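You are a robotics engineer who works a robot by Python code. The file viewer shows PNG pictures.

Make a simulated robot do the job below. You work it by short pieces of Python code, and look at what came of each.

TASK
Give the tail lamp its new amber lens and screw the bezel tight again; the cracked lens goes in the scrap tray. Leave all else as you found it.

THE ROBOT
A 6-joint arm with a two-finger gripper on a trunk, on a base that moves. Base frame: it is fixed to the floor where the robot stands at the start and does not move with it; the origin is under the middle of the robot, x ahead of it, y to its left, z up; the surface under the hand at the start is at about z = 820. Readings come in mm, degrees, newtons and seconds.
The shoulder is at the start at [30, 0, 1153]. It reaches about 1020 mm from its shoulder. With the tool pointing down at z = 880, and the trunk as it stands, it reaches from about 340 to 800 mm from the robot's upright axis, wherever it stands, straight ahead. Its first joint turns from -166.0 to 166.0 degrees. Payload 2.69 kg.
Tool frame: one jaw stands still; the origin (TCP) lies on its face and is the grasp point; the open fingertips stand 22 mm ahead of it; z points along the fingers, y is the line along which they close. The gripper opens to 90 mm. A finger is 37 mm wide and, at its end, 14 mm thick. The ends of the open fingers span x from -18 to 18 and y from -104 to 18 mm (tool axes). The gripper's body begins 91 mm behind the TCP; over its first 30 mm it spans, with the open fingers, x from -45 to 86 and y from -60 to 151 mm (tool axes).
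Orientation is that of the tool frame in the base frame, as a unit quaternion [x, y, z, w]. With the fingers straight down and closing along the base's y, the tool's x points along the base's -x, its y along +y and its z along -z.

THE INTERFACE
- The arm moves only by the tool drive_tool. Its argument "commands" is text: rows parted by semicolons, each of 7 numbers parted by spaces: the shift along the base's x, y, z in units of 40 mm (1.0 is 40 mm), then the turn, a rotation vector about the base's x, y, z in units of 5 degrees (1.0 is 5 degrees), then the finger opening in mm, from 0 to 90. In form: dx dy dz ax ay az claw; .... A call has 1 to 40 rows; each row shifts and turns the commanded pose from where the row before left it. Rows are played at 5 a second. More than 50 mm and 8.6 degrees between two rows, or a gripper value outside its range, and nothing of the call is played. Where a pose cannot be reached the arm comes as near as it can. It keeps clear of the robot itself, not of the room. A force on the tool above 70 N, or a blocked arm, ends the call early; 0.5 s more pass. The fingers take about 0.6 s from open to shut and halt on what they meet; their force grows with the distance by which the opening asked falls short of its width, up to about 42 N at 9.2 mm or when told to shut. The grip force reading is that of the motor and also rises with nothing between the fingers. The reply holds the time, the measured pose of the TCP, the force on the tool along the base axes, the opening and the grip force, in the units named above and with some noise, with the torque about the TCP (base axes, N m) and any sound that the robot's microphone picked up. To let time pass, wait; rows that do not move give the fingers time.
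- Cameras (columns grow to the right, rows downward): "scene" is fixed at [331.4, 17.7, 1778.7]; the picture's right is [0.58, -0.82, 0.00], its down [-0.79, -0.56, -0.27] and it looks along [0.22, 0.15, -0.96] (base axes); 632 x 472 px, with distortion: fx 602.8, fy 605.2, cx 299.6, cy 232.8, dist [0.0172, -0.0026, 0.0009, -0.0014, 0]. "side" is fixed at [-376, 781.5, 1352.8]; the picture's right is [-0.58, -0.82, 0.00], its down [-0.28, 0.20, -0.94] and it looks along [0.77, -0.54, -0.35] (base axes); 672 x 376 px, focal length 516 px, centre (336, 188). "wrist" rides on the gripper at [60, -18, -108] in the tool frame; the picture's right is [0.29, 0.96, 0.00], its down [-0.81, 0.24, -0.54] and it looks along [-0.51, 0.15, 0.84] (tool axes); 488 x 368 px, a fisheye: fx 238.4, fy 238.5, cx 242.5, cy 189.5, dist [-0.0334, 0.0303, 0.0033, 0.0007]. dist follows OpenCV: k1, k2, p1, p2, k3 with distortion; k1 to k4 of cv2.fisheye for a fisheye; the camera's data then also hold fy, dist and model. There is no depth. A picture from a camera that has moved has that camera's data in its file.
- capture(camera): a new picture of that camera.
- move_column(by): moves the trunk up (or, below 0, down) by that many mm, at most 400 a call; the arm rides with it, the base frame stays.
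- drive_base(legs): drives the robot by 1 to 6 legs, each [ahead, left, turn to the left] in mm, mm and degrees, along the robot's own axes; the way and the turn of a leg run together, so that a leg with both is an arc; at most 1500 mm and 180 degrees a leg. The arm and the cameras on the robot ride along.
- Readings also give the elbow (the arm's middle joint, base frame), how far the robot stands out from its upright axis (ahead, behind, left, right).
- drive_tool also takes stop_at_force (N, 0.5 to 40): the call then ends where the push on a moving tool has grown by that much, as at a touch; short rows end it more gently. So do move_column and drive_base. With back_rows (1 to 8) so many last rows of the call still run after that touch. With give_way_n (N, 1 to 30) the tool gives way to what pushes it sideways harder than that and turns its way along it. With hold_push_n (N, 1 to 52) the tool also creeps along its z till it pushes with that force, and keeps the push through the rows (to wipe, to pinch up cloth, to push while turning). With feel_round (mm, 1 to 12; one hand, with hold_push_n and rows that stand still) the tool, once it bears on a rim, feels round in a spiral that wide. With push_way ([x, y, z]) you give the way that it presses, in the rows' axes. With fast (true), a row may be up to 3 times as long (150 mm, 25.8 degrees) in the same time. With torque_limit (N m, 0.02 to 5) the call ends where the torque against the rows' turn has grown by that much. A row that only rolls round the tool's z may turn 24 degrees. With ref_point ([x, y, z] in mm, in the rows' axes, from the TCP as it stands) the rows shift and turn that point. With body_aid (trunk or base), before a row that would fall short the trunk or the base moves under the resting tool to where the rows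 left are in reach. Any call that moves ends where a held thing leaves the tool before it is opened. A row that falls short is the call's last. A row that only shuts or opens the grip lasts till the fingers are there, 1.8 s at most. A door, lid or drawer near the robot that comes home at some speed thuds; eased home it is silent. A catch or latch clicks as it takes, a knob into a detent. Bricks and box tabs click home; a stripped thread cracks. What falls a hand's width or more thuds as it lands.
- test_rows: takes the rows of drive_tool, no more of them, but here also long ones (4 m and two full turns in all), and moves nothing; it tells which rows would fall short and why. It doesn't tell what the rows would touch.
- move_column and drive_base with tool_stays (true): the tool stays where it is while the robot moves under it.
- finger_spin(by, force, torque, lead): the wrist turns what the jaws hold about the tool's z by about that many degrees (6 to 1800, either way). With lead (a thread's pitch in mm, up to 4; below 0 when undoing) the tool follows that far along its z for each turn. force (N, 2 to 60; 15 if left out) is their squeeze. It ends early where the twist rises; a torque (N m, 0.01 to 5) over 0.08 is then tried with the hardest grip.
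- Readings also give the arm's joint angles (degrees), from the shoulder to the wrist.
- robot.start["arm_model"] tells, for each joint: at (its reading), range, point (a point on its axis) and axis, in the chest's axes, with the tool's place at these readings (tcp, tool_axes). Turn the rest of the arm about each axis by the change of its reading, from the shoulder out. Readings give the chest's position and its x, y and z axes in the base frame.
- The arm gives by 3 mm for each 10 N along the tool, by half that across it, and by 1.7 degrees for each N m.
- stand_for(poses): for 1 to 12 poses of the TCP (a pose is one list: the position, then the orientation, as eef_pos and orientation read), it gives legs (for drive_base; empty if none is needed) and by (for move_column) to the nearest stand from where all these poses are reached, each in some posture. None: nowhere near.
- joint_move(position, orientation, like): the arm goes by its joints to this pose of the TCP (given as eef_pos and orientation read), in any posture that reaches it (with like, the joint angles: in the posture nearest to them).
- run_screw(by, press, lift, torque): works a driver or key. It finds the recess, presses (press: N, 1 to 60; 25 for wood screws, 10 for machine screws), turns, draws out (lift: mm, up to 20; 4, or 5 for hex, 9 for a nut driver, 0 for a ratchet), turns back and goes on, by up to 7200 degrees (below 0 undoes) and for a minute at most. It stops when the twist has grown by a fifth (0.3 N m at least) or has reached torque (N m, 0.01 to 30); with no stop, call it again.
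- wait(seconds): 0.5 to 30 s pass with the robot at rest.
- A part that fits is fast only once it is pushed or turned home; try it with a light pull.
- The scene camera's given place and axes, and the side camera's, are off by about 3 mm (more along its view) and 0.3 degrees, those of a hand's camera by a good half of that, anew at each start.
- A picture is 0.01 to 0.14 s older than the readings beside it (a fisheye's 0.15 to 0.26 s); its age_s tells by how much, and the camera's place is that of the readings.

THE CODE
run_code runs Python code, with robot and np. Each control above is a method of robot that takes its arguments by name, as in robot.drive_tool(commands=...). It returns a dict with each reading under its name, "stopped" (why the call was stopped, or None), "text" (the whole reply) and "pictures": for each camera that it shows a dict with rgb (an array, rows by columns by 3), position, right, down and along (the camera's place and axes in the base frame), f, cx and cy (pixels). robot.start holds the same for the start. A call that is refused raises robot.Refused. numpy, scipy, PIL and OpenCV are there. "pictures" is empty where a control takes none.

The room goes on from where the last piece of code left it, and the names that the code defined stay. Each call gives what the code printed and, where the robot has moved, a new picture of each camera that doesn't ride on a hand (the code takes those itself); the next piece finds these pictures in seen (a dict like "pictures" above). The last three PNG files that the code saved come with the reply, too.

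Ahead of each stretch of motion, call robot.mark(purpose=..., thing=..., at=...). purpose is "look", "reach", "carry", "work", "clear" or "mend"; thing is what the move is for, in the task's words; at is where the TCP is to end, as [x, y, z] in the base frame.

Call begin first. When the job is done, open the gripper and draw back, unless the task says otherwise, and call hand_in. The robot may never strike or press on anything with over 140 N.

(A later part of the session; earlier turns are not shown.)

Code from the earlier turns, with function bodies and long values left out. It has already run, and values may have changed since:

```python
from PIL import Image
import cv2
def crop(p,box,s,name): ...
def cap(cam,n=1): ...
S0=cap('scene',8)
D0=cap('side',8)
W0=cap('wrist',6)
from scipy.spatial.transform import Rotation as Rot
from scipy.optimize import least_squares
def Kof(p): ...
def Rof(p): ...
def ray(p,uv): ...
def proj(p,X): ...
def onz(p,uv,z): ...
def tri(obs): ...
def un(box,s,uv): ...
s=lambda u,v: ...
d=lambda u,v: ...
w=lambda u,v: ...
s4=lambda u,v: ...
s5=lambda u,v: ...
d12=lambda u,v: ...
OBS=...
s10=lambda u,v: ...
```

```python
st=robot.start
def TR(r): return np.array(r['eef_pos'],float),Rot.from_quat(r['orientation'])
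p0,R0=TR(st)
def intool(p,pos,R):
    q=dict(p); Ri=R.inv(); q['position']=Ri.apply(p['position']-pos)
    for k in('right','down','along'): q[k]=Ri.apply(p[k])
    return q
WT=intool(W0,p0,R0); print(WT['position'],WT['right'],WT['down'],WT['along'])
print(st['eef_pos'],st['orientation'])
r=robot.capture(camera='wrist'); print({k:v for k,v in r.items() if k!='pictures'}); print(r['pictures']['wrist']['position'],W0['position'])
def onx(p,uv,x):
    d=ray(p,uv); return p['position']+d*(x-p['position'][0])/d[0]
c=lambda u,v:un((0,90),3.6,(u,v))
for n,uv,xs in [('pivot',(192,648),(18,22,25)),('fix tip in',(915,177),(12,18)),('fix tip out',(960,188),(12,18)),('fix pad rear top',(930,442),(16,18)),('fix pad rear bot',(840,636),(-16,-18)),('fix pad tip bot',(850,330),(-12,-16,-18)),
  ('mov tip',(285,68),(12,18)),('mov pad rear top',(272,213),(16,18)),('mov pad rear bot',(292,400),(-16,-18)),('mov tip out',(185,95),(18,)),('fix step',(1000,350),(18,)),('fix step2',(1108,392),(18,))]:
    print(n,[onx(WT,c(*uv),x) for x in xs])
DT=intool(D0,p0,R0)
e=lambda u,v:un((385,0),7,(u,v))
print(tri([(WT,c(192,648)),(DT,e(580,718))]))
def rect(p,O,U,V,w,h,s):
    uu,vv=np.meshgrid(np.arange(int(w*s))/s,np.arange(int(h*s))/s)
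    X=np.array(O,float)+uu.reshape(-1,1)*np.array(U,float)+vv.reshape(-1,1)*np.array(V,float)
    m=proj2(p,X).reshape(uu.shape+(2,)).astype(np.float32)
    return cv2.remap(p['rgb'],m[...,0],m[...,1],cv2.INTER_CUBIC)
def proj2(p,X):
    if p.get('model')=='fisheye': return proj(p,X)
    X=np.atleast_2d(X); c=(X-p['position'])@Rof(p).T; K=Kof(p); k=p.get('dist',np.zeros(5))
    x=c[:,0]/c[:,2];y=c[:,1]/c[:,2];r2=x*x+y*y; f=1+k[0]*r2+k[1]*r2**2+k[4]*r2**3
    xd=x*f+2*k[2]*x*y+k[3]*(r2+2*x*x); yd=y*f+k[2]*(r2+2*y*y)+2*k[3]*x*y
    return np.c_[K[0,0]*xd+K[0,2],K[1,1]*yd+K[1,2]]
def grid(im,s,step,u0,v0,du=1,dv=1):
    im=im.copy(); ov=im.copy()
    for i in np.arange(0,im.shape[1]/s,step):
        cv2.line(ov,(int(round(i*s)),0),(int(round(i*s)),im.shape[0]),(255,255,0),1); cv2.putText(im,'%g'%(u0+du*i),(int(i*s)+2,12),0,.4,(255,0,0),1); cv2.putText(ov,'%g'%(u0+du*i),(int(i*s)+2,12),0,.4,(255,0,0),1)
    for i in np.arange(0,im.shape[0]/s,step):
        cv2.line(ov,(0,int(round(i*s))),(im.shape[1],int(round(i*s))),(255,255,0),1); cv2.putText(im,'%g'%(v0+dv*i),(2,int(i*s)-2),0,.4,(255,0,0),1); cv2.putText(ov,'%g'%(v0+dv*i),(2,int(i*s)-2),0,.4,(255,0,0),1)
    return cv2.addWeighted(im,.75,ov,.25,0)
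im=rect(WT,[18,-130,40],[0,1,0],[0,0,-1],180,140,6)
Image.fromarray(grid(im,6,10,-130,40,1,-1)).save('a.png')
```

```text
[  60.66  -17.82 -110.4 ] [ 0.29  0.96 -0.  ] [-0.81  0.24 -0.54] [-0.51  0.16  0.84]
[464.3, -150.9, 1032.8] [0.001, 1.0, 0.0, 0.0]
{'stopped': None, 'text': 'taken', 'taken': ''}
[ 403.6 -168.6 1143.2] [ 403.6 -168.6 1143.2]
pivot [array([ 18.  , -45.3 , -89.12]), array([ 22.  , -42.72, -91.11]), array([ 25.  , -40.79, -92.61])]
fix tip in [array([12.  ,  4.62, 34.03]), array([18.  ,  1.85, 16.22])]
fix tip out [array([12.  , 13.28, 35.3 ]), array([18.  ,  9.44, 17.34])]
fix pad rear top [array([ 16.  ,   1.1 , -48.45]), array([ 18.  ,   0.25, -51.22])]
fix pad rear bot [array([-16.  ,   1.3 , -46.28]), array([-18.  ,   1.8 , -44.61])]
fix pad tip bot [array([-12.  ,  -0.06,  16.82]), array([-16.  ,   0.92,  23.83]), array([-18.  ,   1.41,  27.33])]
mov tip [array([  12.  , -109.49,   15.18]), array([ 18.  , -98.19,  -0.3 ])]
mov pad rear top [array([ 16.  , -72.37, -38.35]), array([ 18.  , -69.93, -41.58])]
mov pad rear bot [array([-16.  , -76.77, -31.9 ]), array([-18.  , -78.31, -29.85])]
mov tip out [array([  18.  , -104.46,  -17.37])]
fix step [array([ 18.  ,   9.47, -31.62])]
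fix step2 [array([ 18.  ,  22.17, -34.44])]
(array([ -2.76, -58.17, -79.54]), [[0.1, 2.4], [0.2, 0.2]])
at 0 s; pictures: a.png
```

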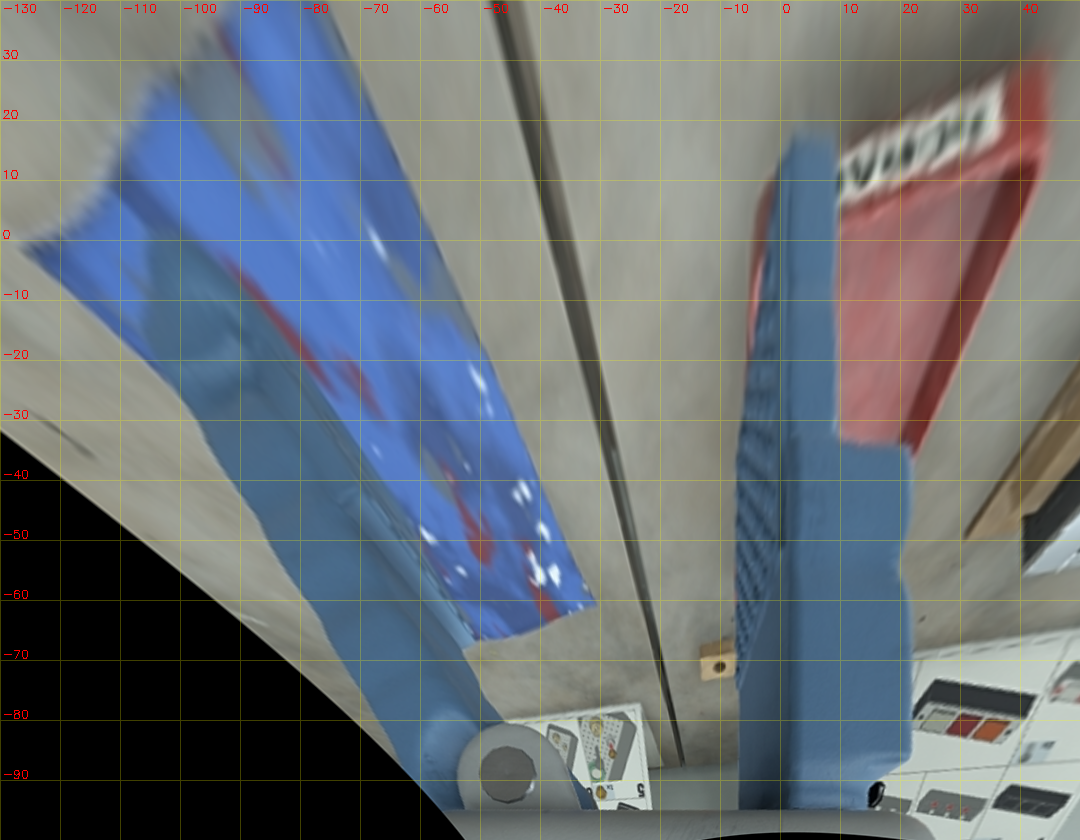

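```python
AM=st['arm_model']; qa=np.array(AM['at']); PT=np.array(AM['point']); AX=np.array(AM['axis']); RG=np.array(AM['range'])
CH=np.array(st['chest position']); CA=np.array(st['chest axes']).T
IDX=[0,1,3,4,5,6]
def fk(q,pts=False,ch=None):
    ch=CH if ch is None else ch
    R=np.eye(3);t=np.zeros(3);L=[]
    for i in IDX:
        L.append(CA@(R@PT[i]+t)+ch)
        Ri=Rot.from_rotvec(AX[i]/np.linalg.norm(AX[i])*np.radians(q[i]-qa[i])).as_matrix()
        t=t+R@(PT[i]-Ri@PT[i]);R=R@Ri
    p=CA@(R@np.array(AM['tcp'])+t)+ch; Rt=Rot.from_matrix(CA@R@np.array(AM['tool_axes']).T)
    return (p,Rt,L) if pts else (p,Rt)
def ik(p,R,q0):
    q=np.array(q0,float)
    def f(x):
        q[IDX]=x; a,b=fk(q); return np.r_[a-p,(b*R.inv()).as_rotvec()*300]
    s=least_squares(f,q[IDX].copy()); q[IDX]=s.x; return q
def Rdown(yaw):  # tool down; yaw 0 = start orientation
    return Rot.from_euler('z',yaw,degrees=True)*Rot.from_quat([0,1,0,0])
def Rfwd(head,pitch): # z along heading, pitched down, tool x up
    h=np.radians(head);t=np.radians(pitch)
    z=np.array([np.cos(h)*np.cos(t),np.sin(h)*np.cos(t),-np.sin(t)]); y=np.array([np.sin(h),-np.cos(h),0]); x=np.cross(y,z)
    return Rot.from_matrix(np.c_[x,y,z])
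def slerp(Ra,Rb,t): return Rot.from_rotvec((Rb*Ra.inv()).as_rotvec()*t)*Ra
def follow(way,q,n=8,show=True):
    for (pa,Ra),(pb,Rb) in zip(way[:-1],way[1:]):
        Q=[]
        for t in np.linspace(0,1,n+1)[1:]:
            q=ik(np.array(pa)*(1-t)+np.array(pb)*t,slerp(Ra,Rb,t),q);Q.append(q)
        Q=np.array(Q)
        if show: print(np.round(pb),np.round(q),'min|q6|',np.abs(Q[:,5]).min().round(),'q7',Q[:,6].min().round(),Q[:,6].max().round())
    return q
q0=np.array(st['joint angles'])
for sg in(1,-1):
    print(sg)
    way=[(p0,R0),([480,150,1000],Rdown(sg*90+8)),([480,350,960],Rfwd(8,80)),([540,416,845],Rfwd(8,25)),([400,396,845],Rfwd(8,25)),([400,396,838],Rfwd(8,2)),([420,380,960],Rfwd(8,10)),([533,285,1080],Rfwd(8,90))]
    follow(way,q0)
```

```text
1
[ 480  150 1000] [-18.  25.   0. 116.   0.  39. -80.] min|q6| 39.0 q7 -80.0 -27.0
[480 350 960] [ -40.   36.    0.  105.  -10.   31. -140.] min|q6| 31.0 q7 -140.0 -86.0
[540 416 845] [ -52.   62.    0.  107. -131.   57.   -9.] min|q6| 18.0 q7 -125.0 -9.0
[400 396 845] [ -67.   60.    0.  122. -122.   66.    2.] min|q6| 59.0 q7 -8.0 2.0
[400 396 838] [ -69.   75.    0.  114. -119.   92.    7.] min|q6| 69.0 q7 3.0 7.0
[420 380 960] [ -65.   51.    0.  128. -123.   80.   -0.] min|q6| 80.0 q7 -0.0 7.0
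[ 533  285 1080] [ -29.   31.    0.   91.    0.   58. -159.] min|q6| 20.0 q7 -159.0 -5.0
-1
[ 480  150 1000] [-18.  25.   0. 116.   0.  39. 100.] min|q6| 39.0 q7 -4.0 100.0
[480 350 960] [-40.  36.   0. 105. -10.  31. 220.] min|q6| 30.0 q7 113.0 220.0
[540 416 845] [ -52.   62.    0.  107. -131.   57.  351.] min|q6| 18.0 q7 235.0 351.0
[400 396 845] [ -67.   60.    0.  122. -122.   66.  362.] min|q6| 59.0 q7 352.0 362.0
[400 396 838] [ -69.   75.    0.  114. -119.   92.  367.] min|q6| 69.0 q7 363.0 367.0
[420 380 960] [ -65.   51.    0.  128. -123.   80.  360.] min|q6| 80.0 q7 360.0 367.0
[ 533  285 1080] [-29.  31.   0.  91.   0.  58. 201.] min|q6| 20.0 q7 201.0 355.0
at 0 s; pictures: none, as the robot has not moved
```

```python
cmd={'p':p0.copy(),'R':R0,'g':90.}
last=st
LOG=[]
def rows_for(way,g=None,vs=36.,va=7.5,ease=True,start=None):
    pa,Ra=(cmd['p'],cmd['R']) if start is None else start
    segs=[];ga=cmd['g']
    for k,wp in enumerate(way):
        pb,Rb=np.array(wp[0],float),wp[1]
        gb=wp[2] if len(wp)>2 else ga
        c=max(np.linalg.norm(pb-pa)/vs,np.degrees((Rb*Ra.inv()).magnitude())/va,1e-6)
        segs.append((pa,Ra,pb,Rb,c,ga,gb));pa,Ra,ga=pb,Rb,gb
    C=sum(s_[4] for s_ in segs)
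    if ease and C>1.5:
        n=int(np.ceil(C+1)); wts=np.ones(n); wts[0]=wts[-1]=.5
    else:
        n=max(1,int(np.ceil(C))); wts=np.ones(n)
    T=np.cumsum(wts)/wts.sum()*C
    out=[];pp,RR=segs[0][0],segs[0][1]
    for t in T:
        for s_ in segs:
            if t<=s_[4]+1e-9 or s_ is segs[-1]: break
            t-=s_[4]
        f=min(1,t/s_[4]); p=s_[0]*(1-f)+s_[2]*f; R=slerp(s_[1],s_[3],f)
        out.append(np.r_[(p-pp)/40,np.degrees((R*RR.inv()).as_rotvec())/5,s_[6] if g is None else g]);pp,RR=p,R
    return out,pp,RR
def txt(rows): return '; '.join(' '.join('%.5f'%x for x in r) for r in rows)
def show(r):
    p,R=TR(r)
    print('t',r['t'],'pos',p,'dp',p-cmd['p'],'dR',np.degrees((R*cmd['R'].inv()).as_rotvec()),'F',r['contact_force'],'T',r['ft_torque'],'g',r['gripper_width'],r['finger_force'],'stop',r['stopped'])
    known=('t','eef_pos','orientation','contact_force','ft_torque','gripper_width','finger_force','elbow','trunk travel left (down, up)','robot x, y, heading','stands out','chest position','chest axes')
    print('   ',' | '.join(l for l in r['text'].split('\n') if l.split(':')[0] not in known))
def go(way,g=None,vs=36.,va=7.5,ease=True,still=0,**kw):
    global last
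    rows,p,R=rows_for(way,g,vs,va,ease)
    for i in range(still): rows.append(np.r_[np.zeros(6),rows[-1][6]])
    for i in range(0,len(rows),40):
        r=robot.drive_tool(commands=txt(rows[i:i+40]),**kw)
        if r['stopped']: break
    cmd.update(p=p,R=R,g=rows[-1][6]); last=r; LOG.append(r); show(r)
    if r['stopped']: cmd['p'],cmd['R']=TR(r)
    return r
def wcap(n=6):
    p=cap('wrist',n); p['tcp'],p['R']=TR(last); print('cam in tool',intool(p,p['tcp'],p['R'])['position']); return p
robot.mark(purpose='reach',thing='screwdriver',at=[540,416,845])
r=go([([545,105,965],Rdown(55))],g=62)
print(r['text'], r['pictures'].keys())
W1=wcap()
crop(W1,(0,0,488,368),2.5,'a.png')
```

```text
t 3.1 pos [545.4 104.5 967.2] dp [ 0.4 -0.5  2.2] dR [0.1  0.05 0.03] F [-0.2, -0.1, -0.1] T [-0.01, 0.0, 0.02] g 62.0 0.1 stop None
    joint angles: [-11.5, 33.0, 0.0, 107.8, 0.2, 39.3, -43.6] | joints allow a turn about the tool's z of: [210.0, -130.0]
t: 3.1
eef_pos: [545.4, 104.5, 967.2]
orientation: [-0.462, 0.887, 0.001, 0.0]
contact_force: [-0.2, -0.1, -0.1]
ft_torque: [-0.01, 0.0, 0.02]
gripper_width: 62.0
finger_force: 0.1
joint angles: [-11.5, 33.0, 0.0, 107.8, 0.2, 39.3, -43.6]
elbow: [279.0, 50.2, 1470.7]
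joints allow a turn about the tool's z of: [210.0, -130.0]
trunk travel left (down, up): [-222.0, 318.0]
robot x, y, heading: [2.4, 1.8, -0.2]
stands out: [619.0, 270.0, 270.0, 270.0]
chest position: [3.2, 1.4, 1152.3]
chest axes: [[1.0, 0.0, -0.003], [0.0, 1.0, -0.0005], [0.003, 0.0005, 1.0]] dict_keys([])
cam in tool [  60.37  -17.7  -107.69]
at 3 s; pictures: scene, side, a.png
```

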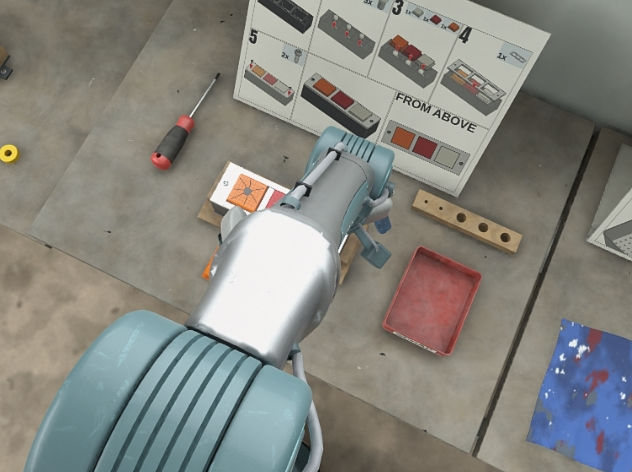

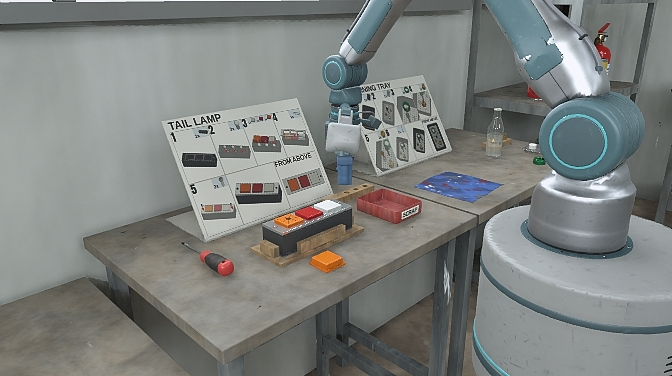

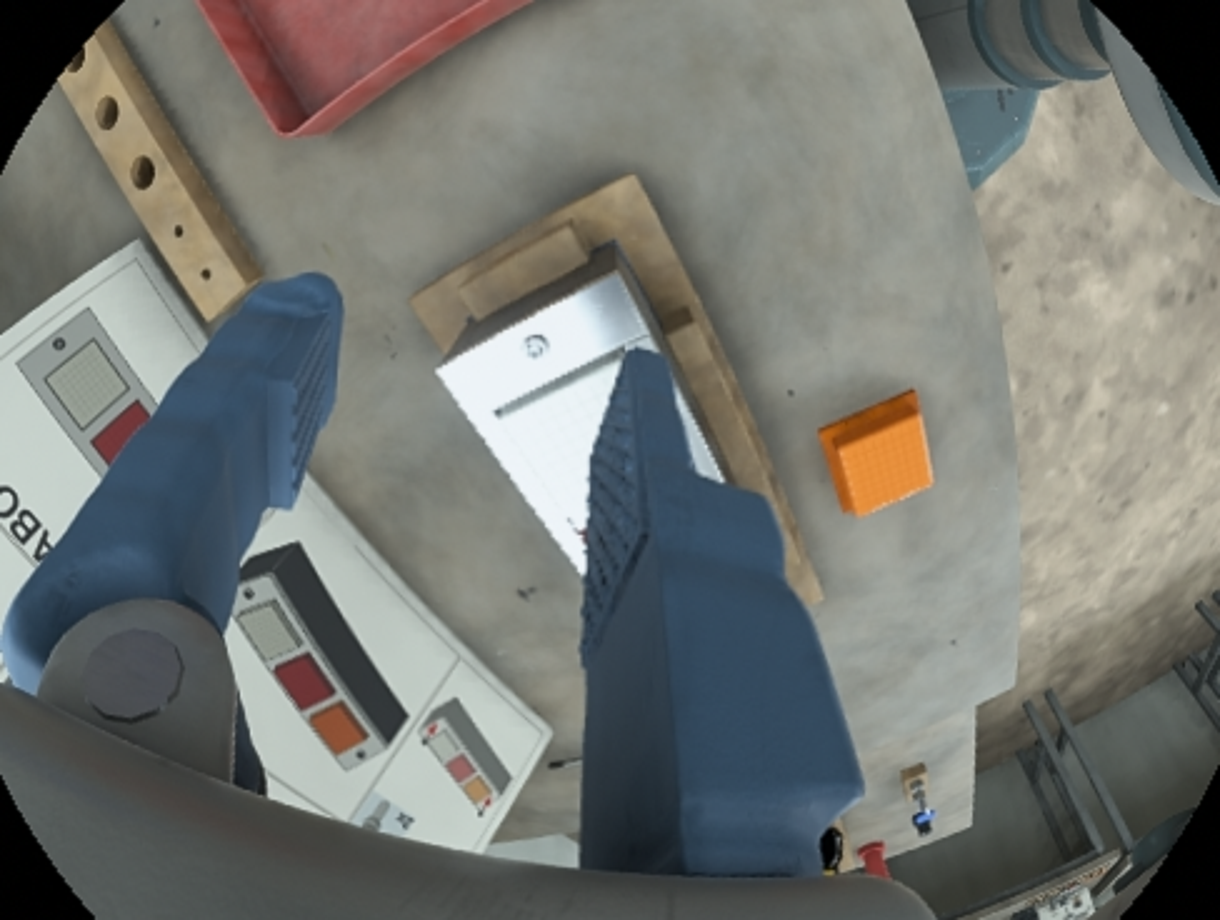

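```python
cmd['p']=cmd['p']+[0,0,2.2]
S1=cap('scene',4);D1=cap('side',4)
r=go([([505,285,965],Rdown(128))])
W2=wcap()
crop(W2,(0,0,488,368),2.5,'a.png')
crop(W1,(150,55,390,225),5.5,'b.png')
```

```text
t 5.8 pos [503.2 284.9 965. ] dp [-1.8 -0.1  0. ] dR [-0.05 -0.1   0.15] F [0.1, 0.5, 0.1] T [0.01, 0.01, 0.0] g 62.0 0.1 stop None
    joint angles: [-31.2, 35.9, 0.0, 102.3, -0.1, 41.5, -96.8] | joints allow a turn about the tool's z of: [270.0, -70.0]
cam in tool [  59.26  -19.44 -108.38]
at 6 s; pictures: scene, side, a.png, b.png
```

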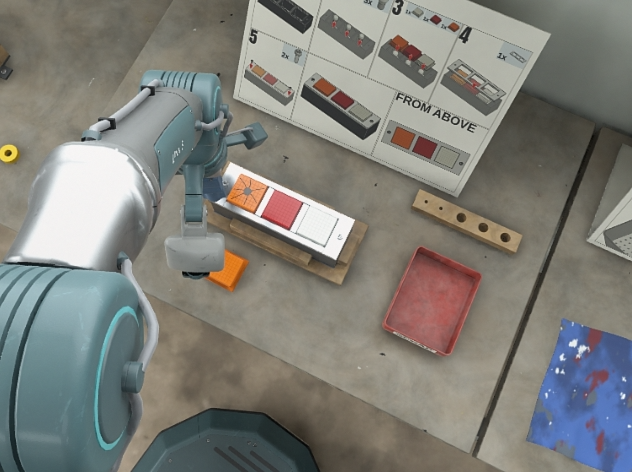

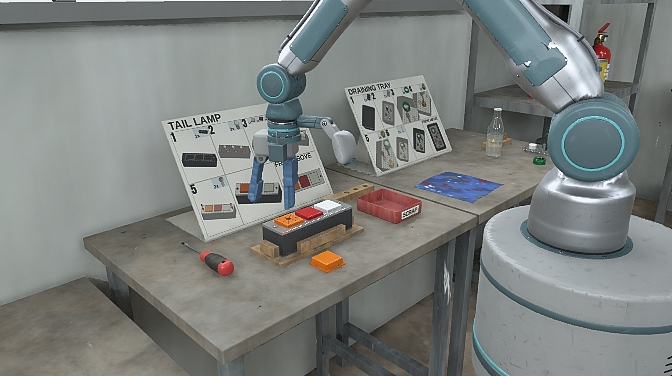

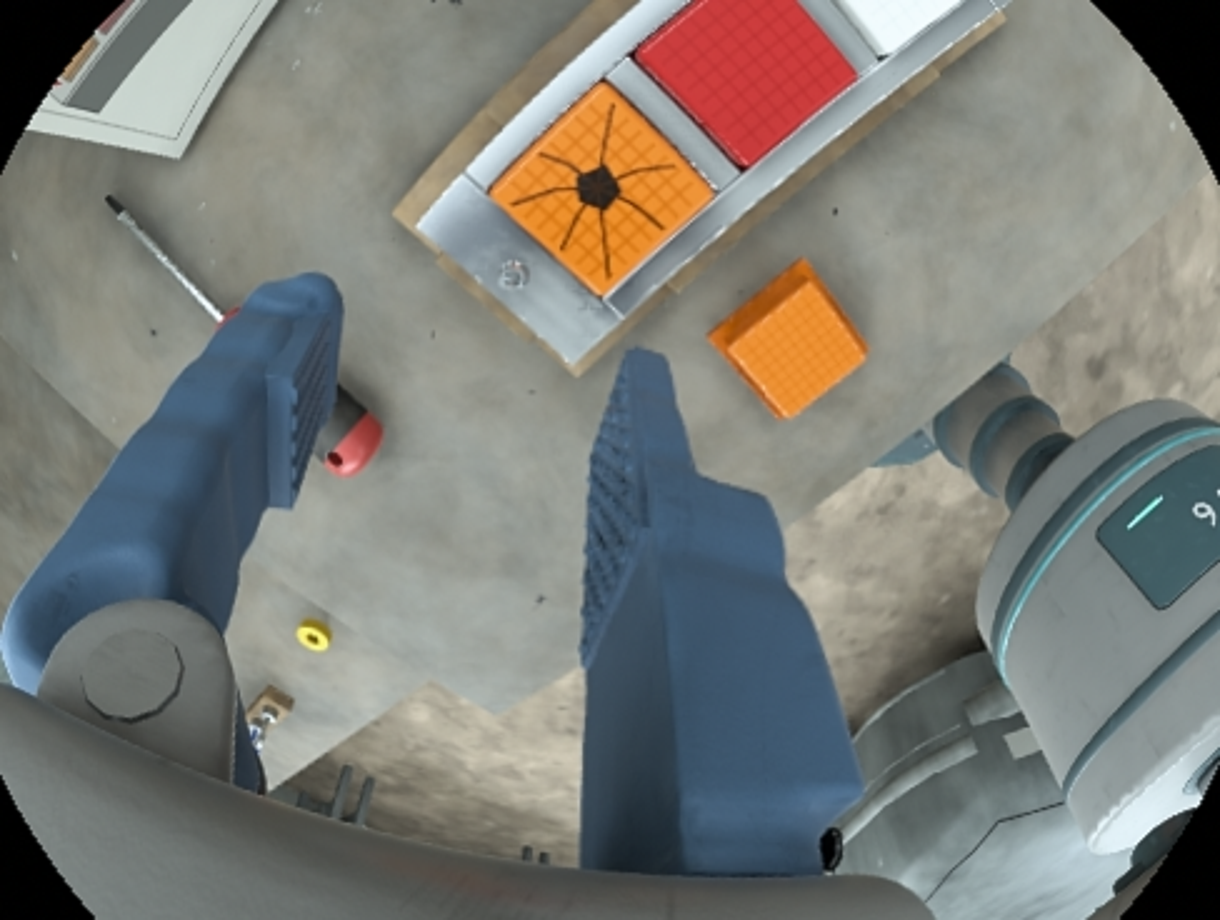

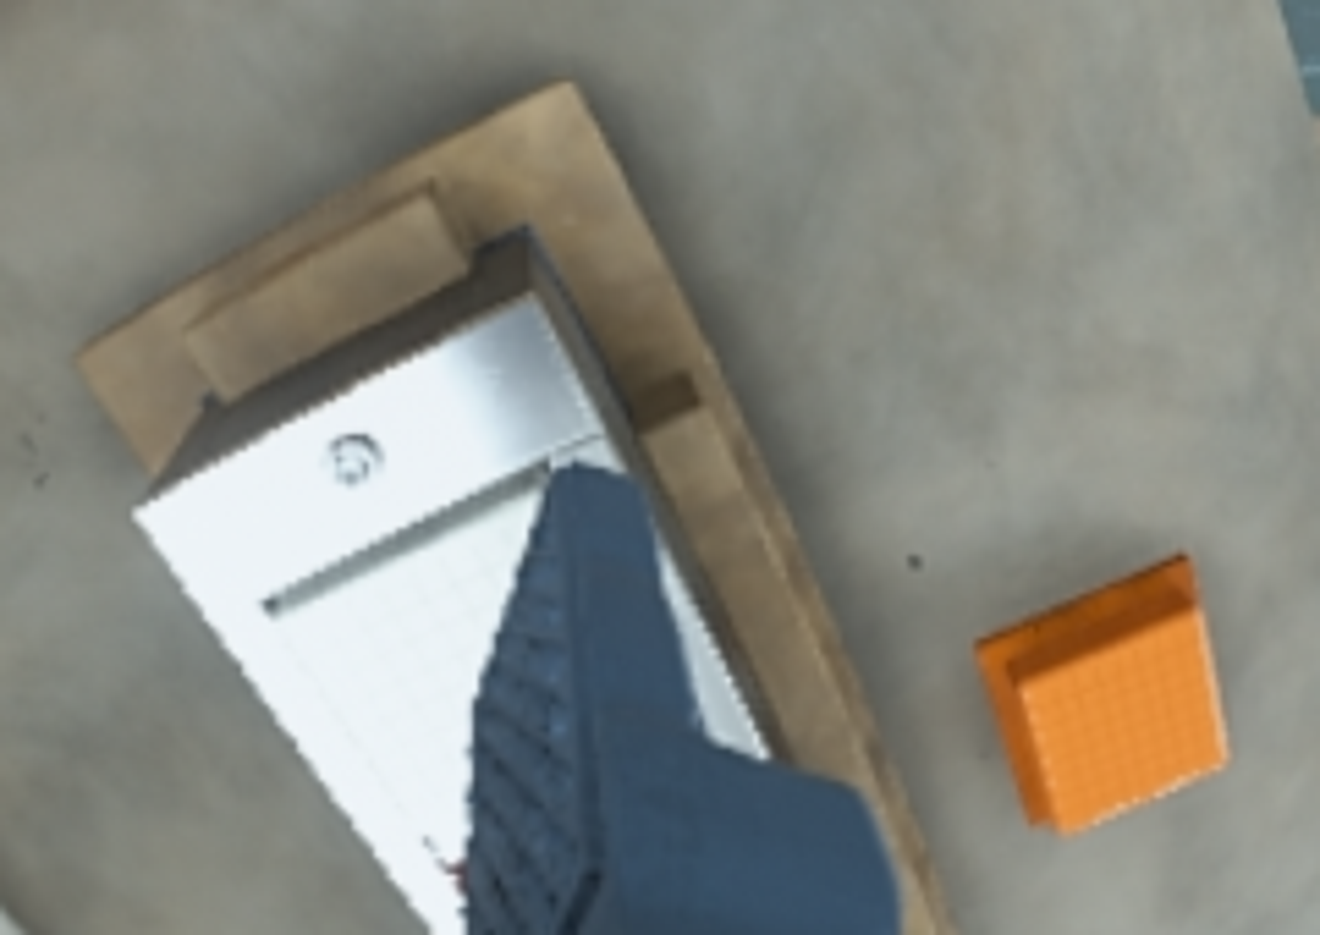

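```python
S2=cap('scene',4);D2=cap('side',4)
crop(W2,(140,10,360,180),6,'a.png')
TH=np.radians(9.7); U=np.array([np.cos(TH),np.sin(TH),0]); V=np.array([-np.sin(TH),np.cos(TH),0]); Z=np.array([0,0,1.])
ims=[rect(p,[760,560,820],[0,-1,0],[-1,0,0],700,420,1) for p in (S0,W0,W1,W2)]
Image.fromarray(np.vstack([np.hstack(ims[:2]),np.hstack(ims[2:])])).save('b.png')
crop(D2,(230,60,370,225),7,'c.png')
for W in (W0,W1,W2):
    t=intool(W,W.get('tcp',p0),W.get('R',R0)); print(W['position'],np.round(Rof(t),4).tolist())
```

```text
[ 403.6 -168.6 1143.2] [[0.2908, 0.9568, -0.001], [-0.8078, 0.2449, -0.5361], [-0.5127, 0.1567, 0.8441]]
[ 525.4   44.7 1074.8] [[0.2888, 0.9574, -0.0008], [-0.8091, 0.2436, -0.5348], [-0.5119, 0.1551, 0.845]]
[ 554.9  250.4 1073.5] [[0.2869, 0.958, -0.0002], [-0.8086, 0.242, -0.5363], [-0.5137, 0.1541, 0.844]]
at 6 s; pictures: a.png, b.png, c.png
```

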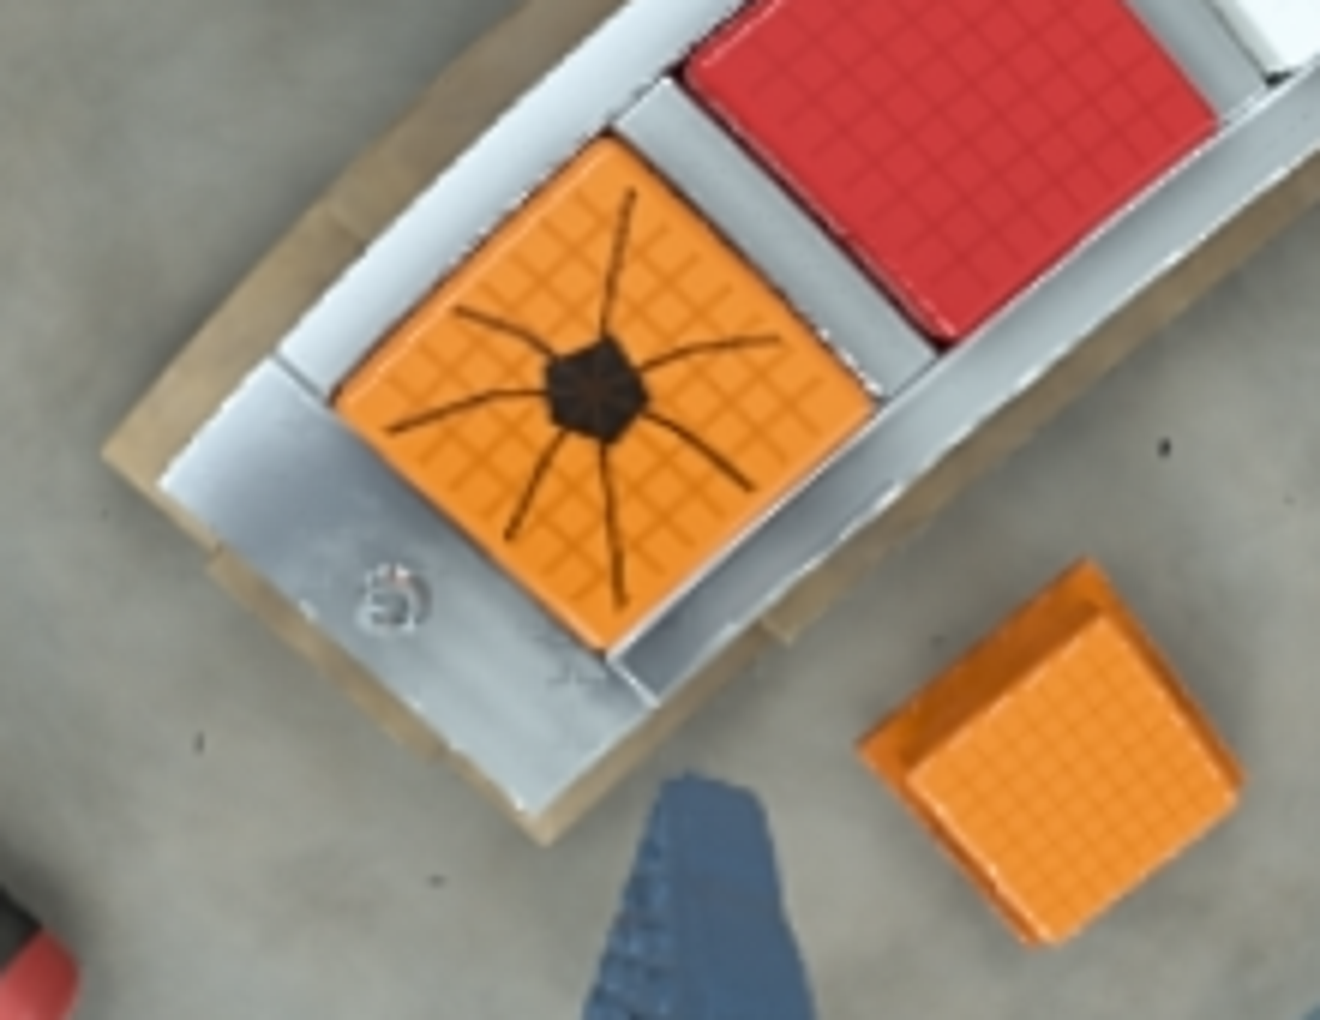

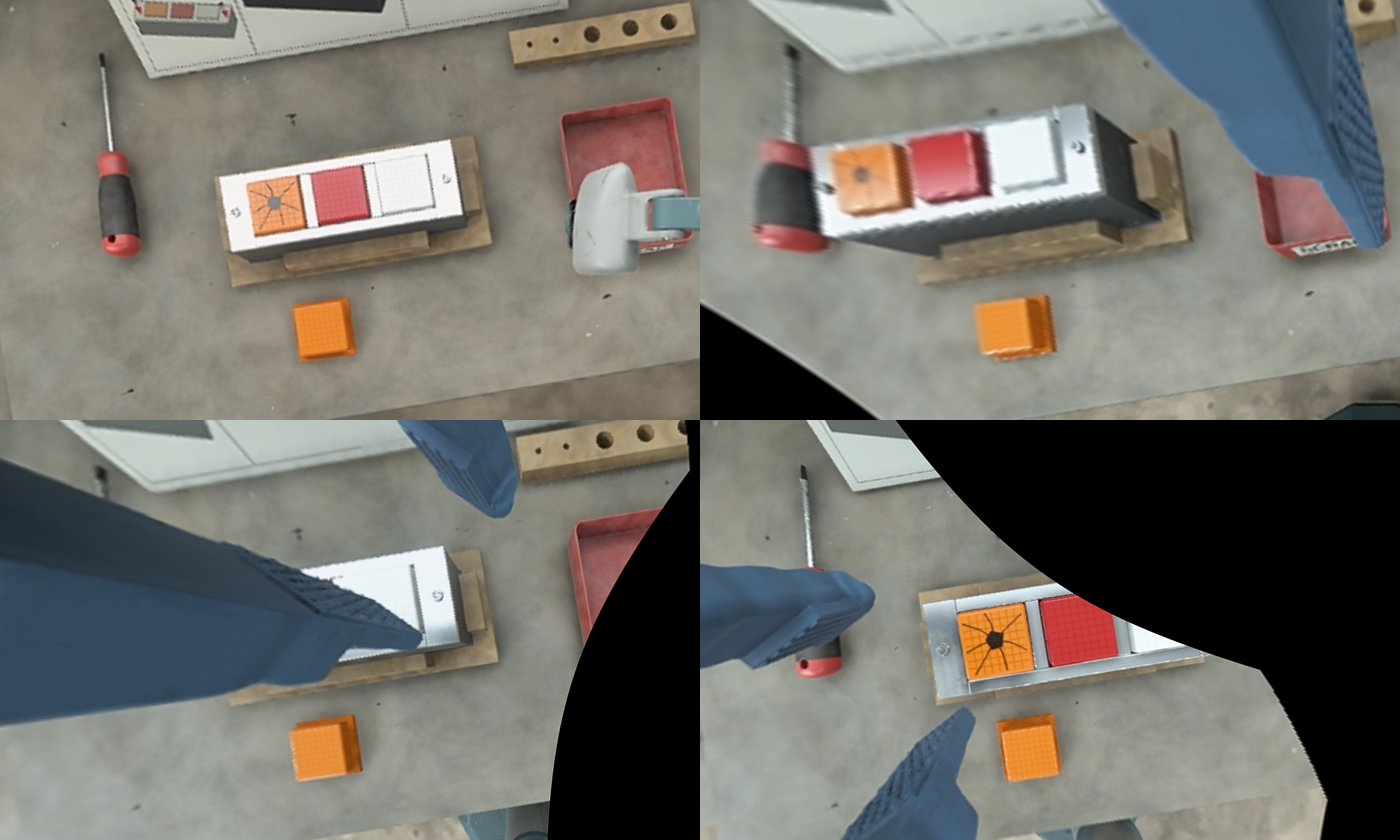

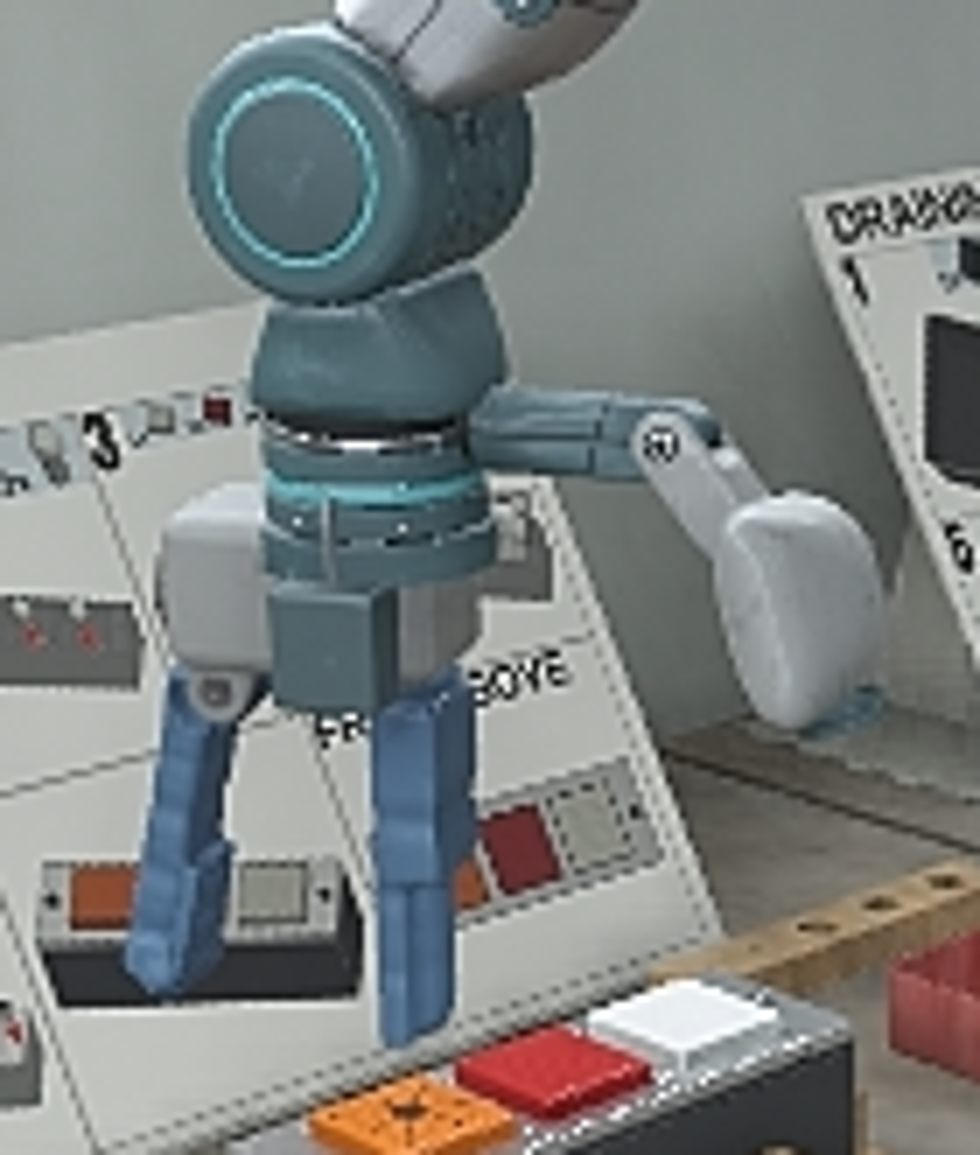

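```python
CT=np.array([60.,-18,-108]); RC=Rof(dict(right=[0.2888,0.9574,0],down=[-0.8085,0.2438,-0.5357],along=[-0.5128,0.1547,0.8444]))
def toolpose(W):
    R=Rot.from_matrix(Rof(W).T@RC); return W['position']-R.apply(CT),R
for W in (W0,W1,W2): print(toolpose(W)[0])
w1=lambda u,v:(W1,un((150,55),5.5,(u,v))); w1f=lambda u,v:(W1,un((0,0),2.5,(u,v)))
w2=lambda u,v:(W2,un((140,10),6,(u,v))); w2f=lambda u,v:(W2,un((0,0),2.5,(u,v))); w0f=lambda u,v:(W0,un((0,0),2.5,(u,v)))
def blob(o,rad=3,sign=-1):
    p,uv=o; g=np.mean(p['ims'],0).mean(2)
    for it in range(2):
        x,y=int(round(uv[0])),int(round(uv[1])); a=g[y-rad:y+rad+1,x-rad:x+rad+1]
        bg=np.median(np.r_[a[0],a[-1],a[:,0],a[:,-1]]); wv=sign*(a-bg); wv=np.clip(wv-.25*wv.max(),0,None)
        yy,xx=np.mgrid[y-rad:y+rad+1,x-rad:x+rad+1]; uv=np.array([(xx*wv).sum(),(yy*wv).sum()])/wv.sum()
    return p,uv
OBS['bez NL'].append(w2(532,817)); OBS['bez FL'].append(w2(157,486)); OBS['bez FR'].append(w1(131,514)); OBS['bez NR'].append(w1(535,292))
OBS['scrL'].append(w2(392,598)); OBS['scrR'].append(w1(351,460)); OBS['crack'].append(w2(596,391))
OBS['nl NR']+= [w1(1186,555),w2(1087,557)]; OBS['nl FR']+=[w1(975,646),w2(855,746)]
OBS['dot']=[blob(o) for o in OBS['dot']+[w1(914,561),w2(1164,447)]]
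OBS['dot2']=[blob(o) for o in OBS['dot2']]
OBS['dot3']=[blob(o,5) for o in OBS['dot3']+[w1f(525,593)]]
OBS['dot4']=[blob((S0,s10(379,313))),blob(w2f(153,331)),blob(d12(62,432),2)]
OBS['dot5']=[blob((S0,(108,231))),blob(w2f(541,599)),blob(w1f(953,642))]
OBS['dot6']=[blob((S0,(382,354))),blob(w0f(773,313),4)]
OBS['dot7']=[blob(s4(270,516),2),blob(w2(199,742))]
OBS['dot8']=[blob(s4(233,633),2),blob(w2(436,880))]
OBS['h1']=[blob(s5(181,158)),blob(w1f(206,274),4)]; OBS['h2']=[blob(s5(254,191)),blob(w1f(178,231),4)]
OBS['h3'].append(w1f(142,172)); OBS['h4'].append(w1f(106,112))
OBS['hole'].append(w2f(335,459)); OBS['tip'].append(w2f(107,196)); OBS['tip'].append(w1f(549,765))
OBS['board NR'].append(w1(570,84)); OBS['board NL']+=[w2(545,848),w1f(823,599)]
OBS['board FR']=[s(1250,526),w1(74,358),w(82,648)]; OBS['board FL']=[s(272,72),w2(100,455)]
OBS['poster L']+=[w1f(553,733),w2f(180,158)]
OBS['ring']=[(S0,np.array([8.2,152.5])),w2f(313,638)]
OBS['poster R']=[s5(339,137),w1f(137,239)]
OBS['pscr']=[(S0,un((225,0),4,(944,654))),w1f(59,343)]
OBS['pscr2']=[(S0,un((225,0),4,(586,484))),w1f(249,593)]
def kind(p): return 2 if p.get('model')=='fisheye' else (0 if p.get('model')=='radial' else 1)
CAL=np.zeros((3,6))
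def cor(p,c=None):
    c=(CAL if c is None else c)[kind(p)]; R=Rof(p); q=dict(p); q['position']=p['position']+R.T@c[:3]
    R2=Rot.from_rotvec(np.radians(c[3:])).as_matrix().T@R; q['right'],q['down'],q['along']=R2; return q
def bundle(extra=None,verbose=True):
    global CAL,PTS
    names=list(OBS); X0=np.array([tri([(cor(p),uv) for p,uv in OBS[n]])[0] for n in names])
    cams={}
    for i,n in enumerate(names):
        for p,uv in OBS[n]: cams.setdefault(id(p),(p,[],[],[])); cams[id(p)][1].append(i); cams[id(p)][2].append(uv); cams[id(p)][3].append(.2 if n.startswith('dot') else .4)
    di=[i for i,n in enumerate(names) if n.startswith('dot')]
    def f(x):
        c=x[:18].reshape(3,6); X=x[19:].reshape(-1,3); o=[(c/np.array([[3,3,5,.3,.3,.3]]*2+[[1.7,1.7,2,.17,.17,.17]])).ravel(),(X[di,2]-x[18])/.1]
        for p,ii,uv,sg in cams.values(): o.append(((proj2(cor(p,c),X[ii])-np.array(uv))/np.array(sg)[:,None]).ravel())
        if extra: o.append(extra(c,dict(zip(names,X)),x[18]))
        return np.concatenate(o)
    sol=least_squares(f,np.r_[CAL.ravel(),820,X0.ravel()],loss='soft_l1',f_scale=1.5)
    CAL=sol.x[:18].reshape(3,6); PTS=dict(zip(names,sol.x[19:].reshape(-1,3)))
    sd=np.sqrt(np.diag(np.linalg.inv(sol.jac.T@sol.jac)))
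    print(CAL,'\nsd',sd[12:19],'table',sol.x[18],'rms',np.sqrt(np.mean(sol.fun**2)))
    if verbose:
        for n in names: print(n,PTS[n],[round(float(np.linalg.norm(proj(cor(p),PTS[n])[0]-uv)),1) for p,uv in OBS[n]])
bundle()
```

```text
[ 463.62 -150.47 1035.23]
[544.83 104.3  966.83]
[503.86 286.5  965.43]
[[ 0.83  3.43  7.19  0.26  0.15 -0.37]
 [ 1.11  1.05  3.98  0.33  0.09  0.28]
 [ 4.72  4.25 -0.08 -0.1  -0.09 -0.42]] 
sd [0.52 1.22 1.71 0.08 0.08 0.09 2.2 ] table 827.764018675874 rms 8.3418105528781
bez NL [496.77 300.78 893.98] [0.6, 0.7, 0.2, 0.1]
bez FL [564.19 312.72 893.34] [0.8, 0.3, 0.2]
bez FR [600.3  101.68 896.31] [0.4, 0.8, 0.4]
bez NR [532.54  90.17 893.37] [0.4, 0.5, 0.7, 0.5]
scrL [532.56 296.68 896.28] [0.1, 0.1, 0.4, 0.1]
scrR [564.96 104.98 897.01] [0.5, 0.3, 0.1, 0.2]
crack [539.79 259.68 903.07] [0.5, 0.4, 0.2, 0.3]
nl NL [400.96 254.61 829.67] [0.2, 0.2]
nl NR [410.3  199.4  827.76] [0.3, 0.6, 0.6, 0.7, 43.8]
nl FR [450.84 253.69 768.16] [23.9, 12.8, 4.4, 15.0]
nl top FR [459.35 212.18 843.9 ] [0.4, 0.2, 0.3]
nl top FL [452.34 257.75 843.25] [0.3, 0.2, 0.3]
nl top NL [406.36 250.26 842.85] [0.2, 0.3, 0.2]
nl top NR [413.07 204.89 844.02] [0.1, 0.6, 0.4]
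tip [702.13 449.62 833.47] [0.3, 0.4, 0.4, 0.3, 0.6]
hole [515.46 427.06 858.38] [0.4, 0.3, 0.4, 0.2]
collar [604.81 436.56 839.63] [0.1, 0.1]
dot [474.68 183.86 827.77] [0.1, 3.9, 0.4, 0.2]
dot2 [691.67 114.41 827.77] [0.1, 0.1]
dot3 [642.11 263.63 827.76] [0.2, 0.8, 0.1]
h3 [717.56 -30.08 848.18] [0.2, 0.4, 0.2]
h4 [723.83 -67.04 848.64] [0.2, 0.4, 0.2]
h5 [ 730.56 -104.56  847.3 ] [0.3, 0.3, 0.2]
board NR [517.6   66.26 834.67] [0.5, 0.6, 0.9, 0.6]
board NL [473.86 319.18 835.66] [0.6, 0.1, 0.4, 0.3, 0.4]
poster L [678.9  402.05 831.79] [0.2, 0.3, 0.3, 0.5, 0.2]
dot4 [634.46 489.02 827.76] [0.0, 0.0, 0.0]
dot5 [372.24 420.65 827.73] [0.2, 0.1, 0.7]
dot6 [467.86 -46.71 827.78] [0.2, 0.2]
dot7 [526.72 361.39 827.76] [0.1, 0.0]
dot8 [477.59 342.29 827.78] [0.2, 0.1]
h1 [707.25  30.14 848.62] [0.0, 0.0]
h2 [711.55   5.08 848.37] [0.2, 0.1]
board FR [625.04  85.04 832.99] [0.0, 0.3, 0.5]
board FL [578.29 332.62 848.33] [0.1, 0.0]
ring [383.74 705.11 739.81] [0.1, 0.1]
poster R [748.54  -7.55 836.96] [0.2, 0.1]
pscr [775.45  18.7  890.14] [0.1, 0.1]
pscr2 [752.74 173.07 893.07] [0.1, 0.1]
at 6 s; pictures: none, as the robot has not moved
```

```python
OBS['nl NR']=OBS['nl NR'][:-1]; OBS['nl FR']=OBS['nl FR'][:-1]+[w2(1087,557)]
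OBS['dot'][1]=w(616,276); del OBS['board FL']
CAL[:]=0
for k in ('dot','dot3','dot4','dot5','dot7','dot8','scrL','scrR'): print(k,[onz(p,uv,820 if k[0]=='d' else 890)[:2] for p,uv in OBS[k]])
bundle()
```

```text
dot [array([472.62, 187.97]), array([474.56, 187.39]), array([476.4 , 181.77]), array([477.62, 183.35])]
dot3 [array([642.63, 268.13]), array([648.56, 267.84]), array([647.32, 262.05])]
dot4 [array([636.37, 496.73]), array([642.39, 492.92]), array([635.36, 493.46])]
dot5 [array([369.67, 429.59]), array([375.18, 425.53]), array([373.33, 423.43])]
dot7 [array([526.44, 367.96]), array([532.12, 364.25])]
dot8 [array([476.8, 348.9]), array([481.7 , 345.18])]
scrL [array([532.29, 302.14]), array([532.86, 300.38]), array([534.88, 303.27]), array([537.88, 298.53])]
scrR [array([563.56, 107.25]), array([567.84, 107.31]), array([567.11, 105.86]), array([568.83, 101.17])]
[[ 0.75  3.54  7.82  0.24  0.18 -0.29]
 [ 0.32 -0.24  3.89  0.26  0.14  0.21]
 [ 4.59  3.7   0.43 -0.07 -0.09 -0.32]] 
sd [0.49 1.2  1.71 0.07 0.07 0.08 2.18] table 826.830081125416 rms 0.7426578530043108
bez NL [497.13 300.57 893.52] [0.5, 0.8, 0.2, 0.1]
bez FL [564.47 312.39 892.87] [0.7, 0.3, 0.1]
bez FR [600.22 101.25 895.68] [0.4, 0.7, 0.4]
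bez NR [532.46  89.8  893.04] [0.4, 0.5, 0.8, 0.5]
scrL [532.85 296.41 895.82] [0.1, 0.1, 0.3, 0.1]
scrR [564.87 104.55 896.6 ] [0.5, 0.4, 0.1, 0.2]
crack [540.03 259.47 902.58] [0.3, 0.3, 0.2, 0.2]
nl NL [401.05 254.29 829.46] [0.2, 0.3]
nl NR [409.96 198.59 828.81] [0.2, 0.1, 0.3, 0.3]
nl FR [464.62 207.19 828.62] [0.3, 0.6, 0.3, 0.1]
nl top FR [459.44 211.84 843.62] [0.3, 0.2, 0.2]
nl top FL [452.49 257.4  842.98] [0.2, 0.3, 0.3]
nl top NL [406.52 249.95 842.63] [0.3, 0.4, 0.3]
nl top NR [413.16 204.6  843.8 ] [0.1, 0.6, 0.4]
tip [702.62 449.11 832.62] [0.3, 0.3, 0.4, 0.3, 0.7]
hole [515.96 426.66 857.81] [0.3, 0.3, 0.4, 0.2]
collar [605.12 435.89 839.38] [0.1, 0.2]
dot [474.65 183.64 826.83] [0.1, 0.4, 0.3, 0.2]
dot2 [691.73 113.94 826.84] [0.1, 0.2]
dot3 [642.31 263.22 826.83] [0.2, 0.9, 0.1]
h3 [717.3  -30.64 847.38] [0.2, 0.3, 0.2]
h4 [723.53 -67.61 847.83] [0.1, 0.3, 0.1]
h5 [ 730.17 -105.12  846.66] [0.3, 0.3, 0.2]
board NR [517.45  65.94 834.36] [0.5, 0.6, 0.9, 0.6]
board NL [474.2  318.91 835.16] [0.5, 0.1, 0.3, 0.3, 0.4]
poster L [679.29 401.55 831.02] [0.2, 0.3, 0.3, 0.4, 0.2]
dot4 [635.02 488.61 826.83] [0.1, 0.0, 0.1]
dot5 [372.63 420.69 826.79] [0.2, 0.2, 0.6]
dot6 [467.69 -46.83 826.85] [0.3, 0.3]
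dot7 [527.08 361.2  826.83] [0.1, 0.1]
dot8 [477.9  342.19 826.84] [0.2, 0.2]
h1 [707.25  29.57 847.51] [0.0, 0.0]
h2 [711.51   4.49 847.26] [0.2, 0.1]
board FR [624.85  84.56 832.48] [0.0, 0.3, 0.5]
ring [384.53 705.37 738.45] [0.1, 0.1]
poster R [748.51  -8.21 835.81] [0.1, 0.1]
pscr [775.45  18.03 889.06] [0.1, 0.1]
pscr2 [752.91 172.49 892.05] [0.1, 0.0]
at 6 s; pictures: none, as the robot has not moved
```

```python
def box(x0,x1,y0,y1,z0,z1,s=8):
    g=np.array(np.meshgrid(*[np.linspace(a,b,max(2,int((b-a)/s)+1)) for a,b in((x0,x1),(y0,y1),(z0,z1))])).reshape(3,-1).T; return g
HB=np.vstack([box(-45,45,-65,45,-170,-91),box(-47,47,95,170,-175,-91),box(40,86,-40,5,-140,-91),box(-55,55,-55,55,-290,-170,15)])
HF=np.vstack([box(-18,18,0,10,-34,22,5),box(-18,18,0,23,-91,-34),box(-18,18,-78,-45,-91,20)])
def uv(p): p=np.array(p); return np.stack([p@U,p@V,p@Z],-1)
def xyz(u,v,z): return u*U+v*V+z*Z
OB={'table':(381,960,-900,480,780,822),'lamp':(541,612,-6,216,820,900),'fix':(521,632,-26,236,820,856),'newlens':(435,497,122,187,820,840),'tray':(480,630,-218,-104,820,857),'block':(687,722,-255,-70,820,842)}
def clear(p,R,P=HB):
    X=uv(R.apply(P)+p); o={}
    for k,b in OB.items():
        lo=np.array(b[0::2]);hi=np.array(b[1::2]); dd=np.maximum(lo-X,X-hi); o[k]=np.where(dd.max(1)>0,np.linalg.norm(np.clip(dd,0,None),axis=1),dd.max(1)).min()
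    return o
def check(way,extra=None):
    way=[(cmd['p'],cmd['R'])]+[(np.array(w_[0],float),w_[1]) for w_ in way]
    for nm,Pp in (('body',HB),('fingers',HF))+((('held',extra),) if extra is not None else ()):
        m={}
        for (pa,Ra),(pb,Rb) in zip(way[:-1],way[1:]):
            for t in np.linspace(0,1,12):
                for k,v in clear(pa*(1-t)+pb*t,slerp(Ra,Rb,t),Pp).items(): m[k]=min(m.get(k,1e9),round(v))
        print(nm,m)
    follow(way,np.array(last['joint angles']))
HD=7.6; A=np.array([np.cos(np.radians(HD)),np.sin(np.radians(HD)),0]); Bv=np.array([-A[1],A[0],0])
rear=np.array([506,424.5,837.])
Rg=Rfwd(HD,35); pg=rear+A*45-Bv*22; pg[2]=852
pre=pg-Rg.apply([0,0,70])+[0,0,10]
print(uv(rear),pg,pre)
check([(pre,Rg),(pg,Rg)])
print(robot.test_rows(commands=txt(rows_for([(pre,Rg),(pg,Rg)])[0]))['text'])
```

```text
[570.29 333.18 837.  ] [553.51 408.64 852.  ] [496.68 401.06 902.15]
body {'table': 44, 'lamp': 7, 'fix': 15, 'newlens': 27, 'tray': 248, 'block': 266}
fingers {'table': 3, 'lamp': 23, 'fix': 49, 'newlens': 100, 'tray': 292, 'block': 300}
[497. 401. 902.] [ -54.   49.    0.  116. -124.   46.  -15.] min|q6| 25.0 q7 -92.0 -15.0
[554. 409. 852.] [ -49.   58.    0.  106. -128.   44.  -16.] min|q6| 44.0 q7 -16.0 -15.0
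every row is in reach
at 6 s; pictures: scene, side
```

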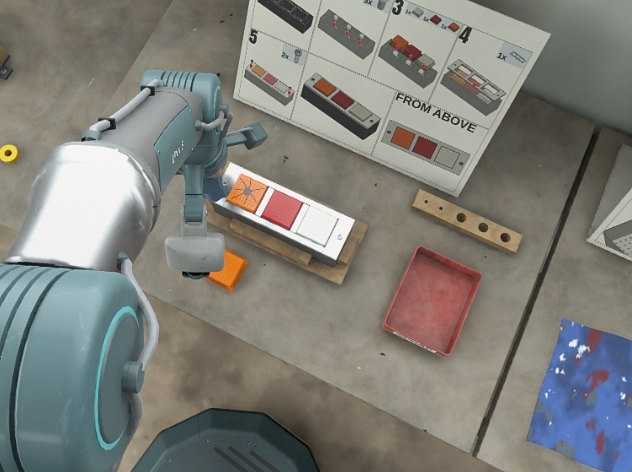

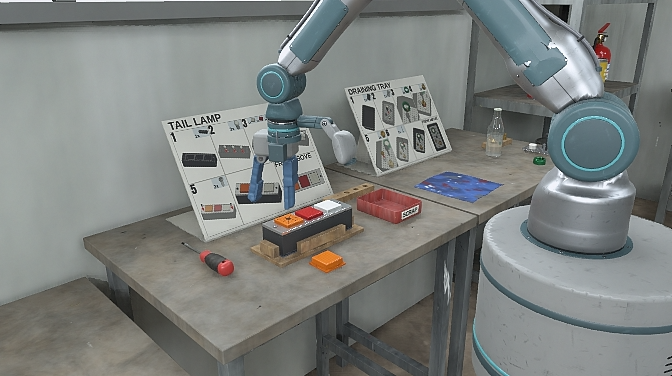

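```python
pg=rear+A*36-Bv*22; pg[2]=852
pre=pg-Rg.apply([0,0,62])+[0,0,8]
robot.mark(purpose='reach',thing='screwdriver',at=pg.tolist())
def wcap(n=6):
    p=cap('wrist',n); p['tcp'],p['R']=toolpose(p); print('tcp(cam)',p['tcp'],'-cmd',p['tcp']-cmd['p'],np.degrees((p['R']*cmd['R'].inv()).as_rotvec())); return p
r=go([(pre,Rg)],g=54)
W3=wcap(); S3=cap('scene',4); D3=cap('side',4)
crop(W3,(0,0,488,368),2.5,'a.png')
crop(D3,(170,100,430,300),5,'b.png')
```

```text
t 8.7 pos [492.6 401.1 894.6] dp [-1.65  0.36 -0.96] dR [-0.07 -0.04  0.25] F [0.4, 0.3, -0.5] T [-0.02, -0.07, -0.01] g 53.8 0.1 stop None
    joint angles: [-54.5, 49.3, 0.0, 117.2, -124.7, 46.6, -13.5] | joints allow a turn about the tool's z of: [180.0, -150.0]
tcp(cam) [492.39 402.61 894.15] -cmd [-1.87  1.87 -1.41] [0.02 0.05 0.17]
at 9 s; pictures: scene, side, a.png, b.png
```

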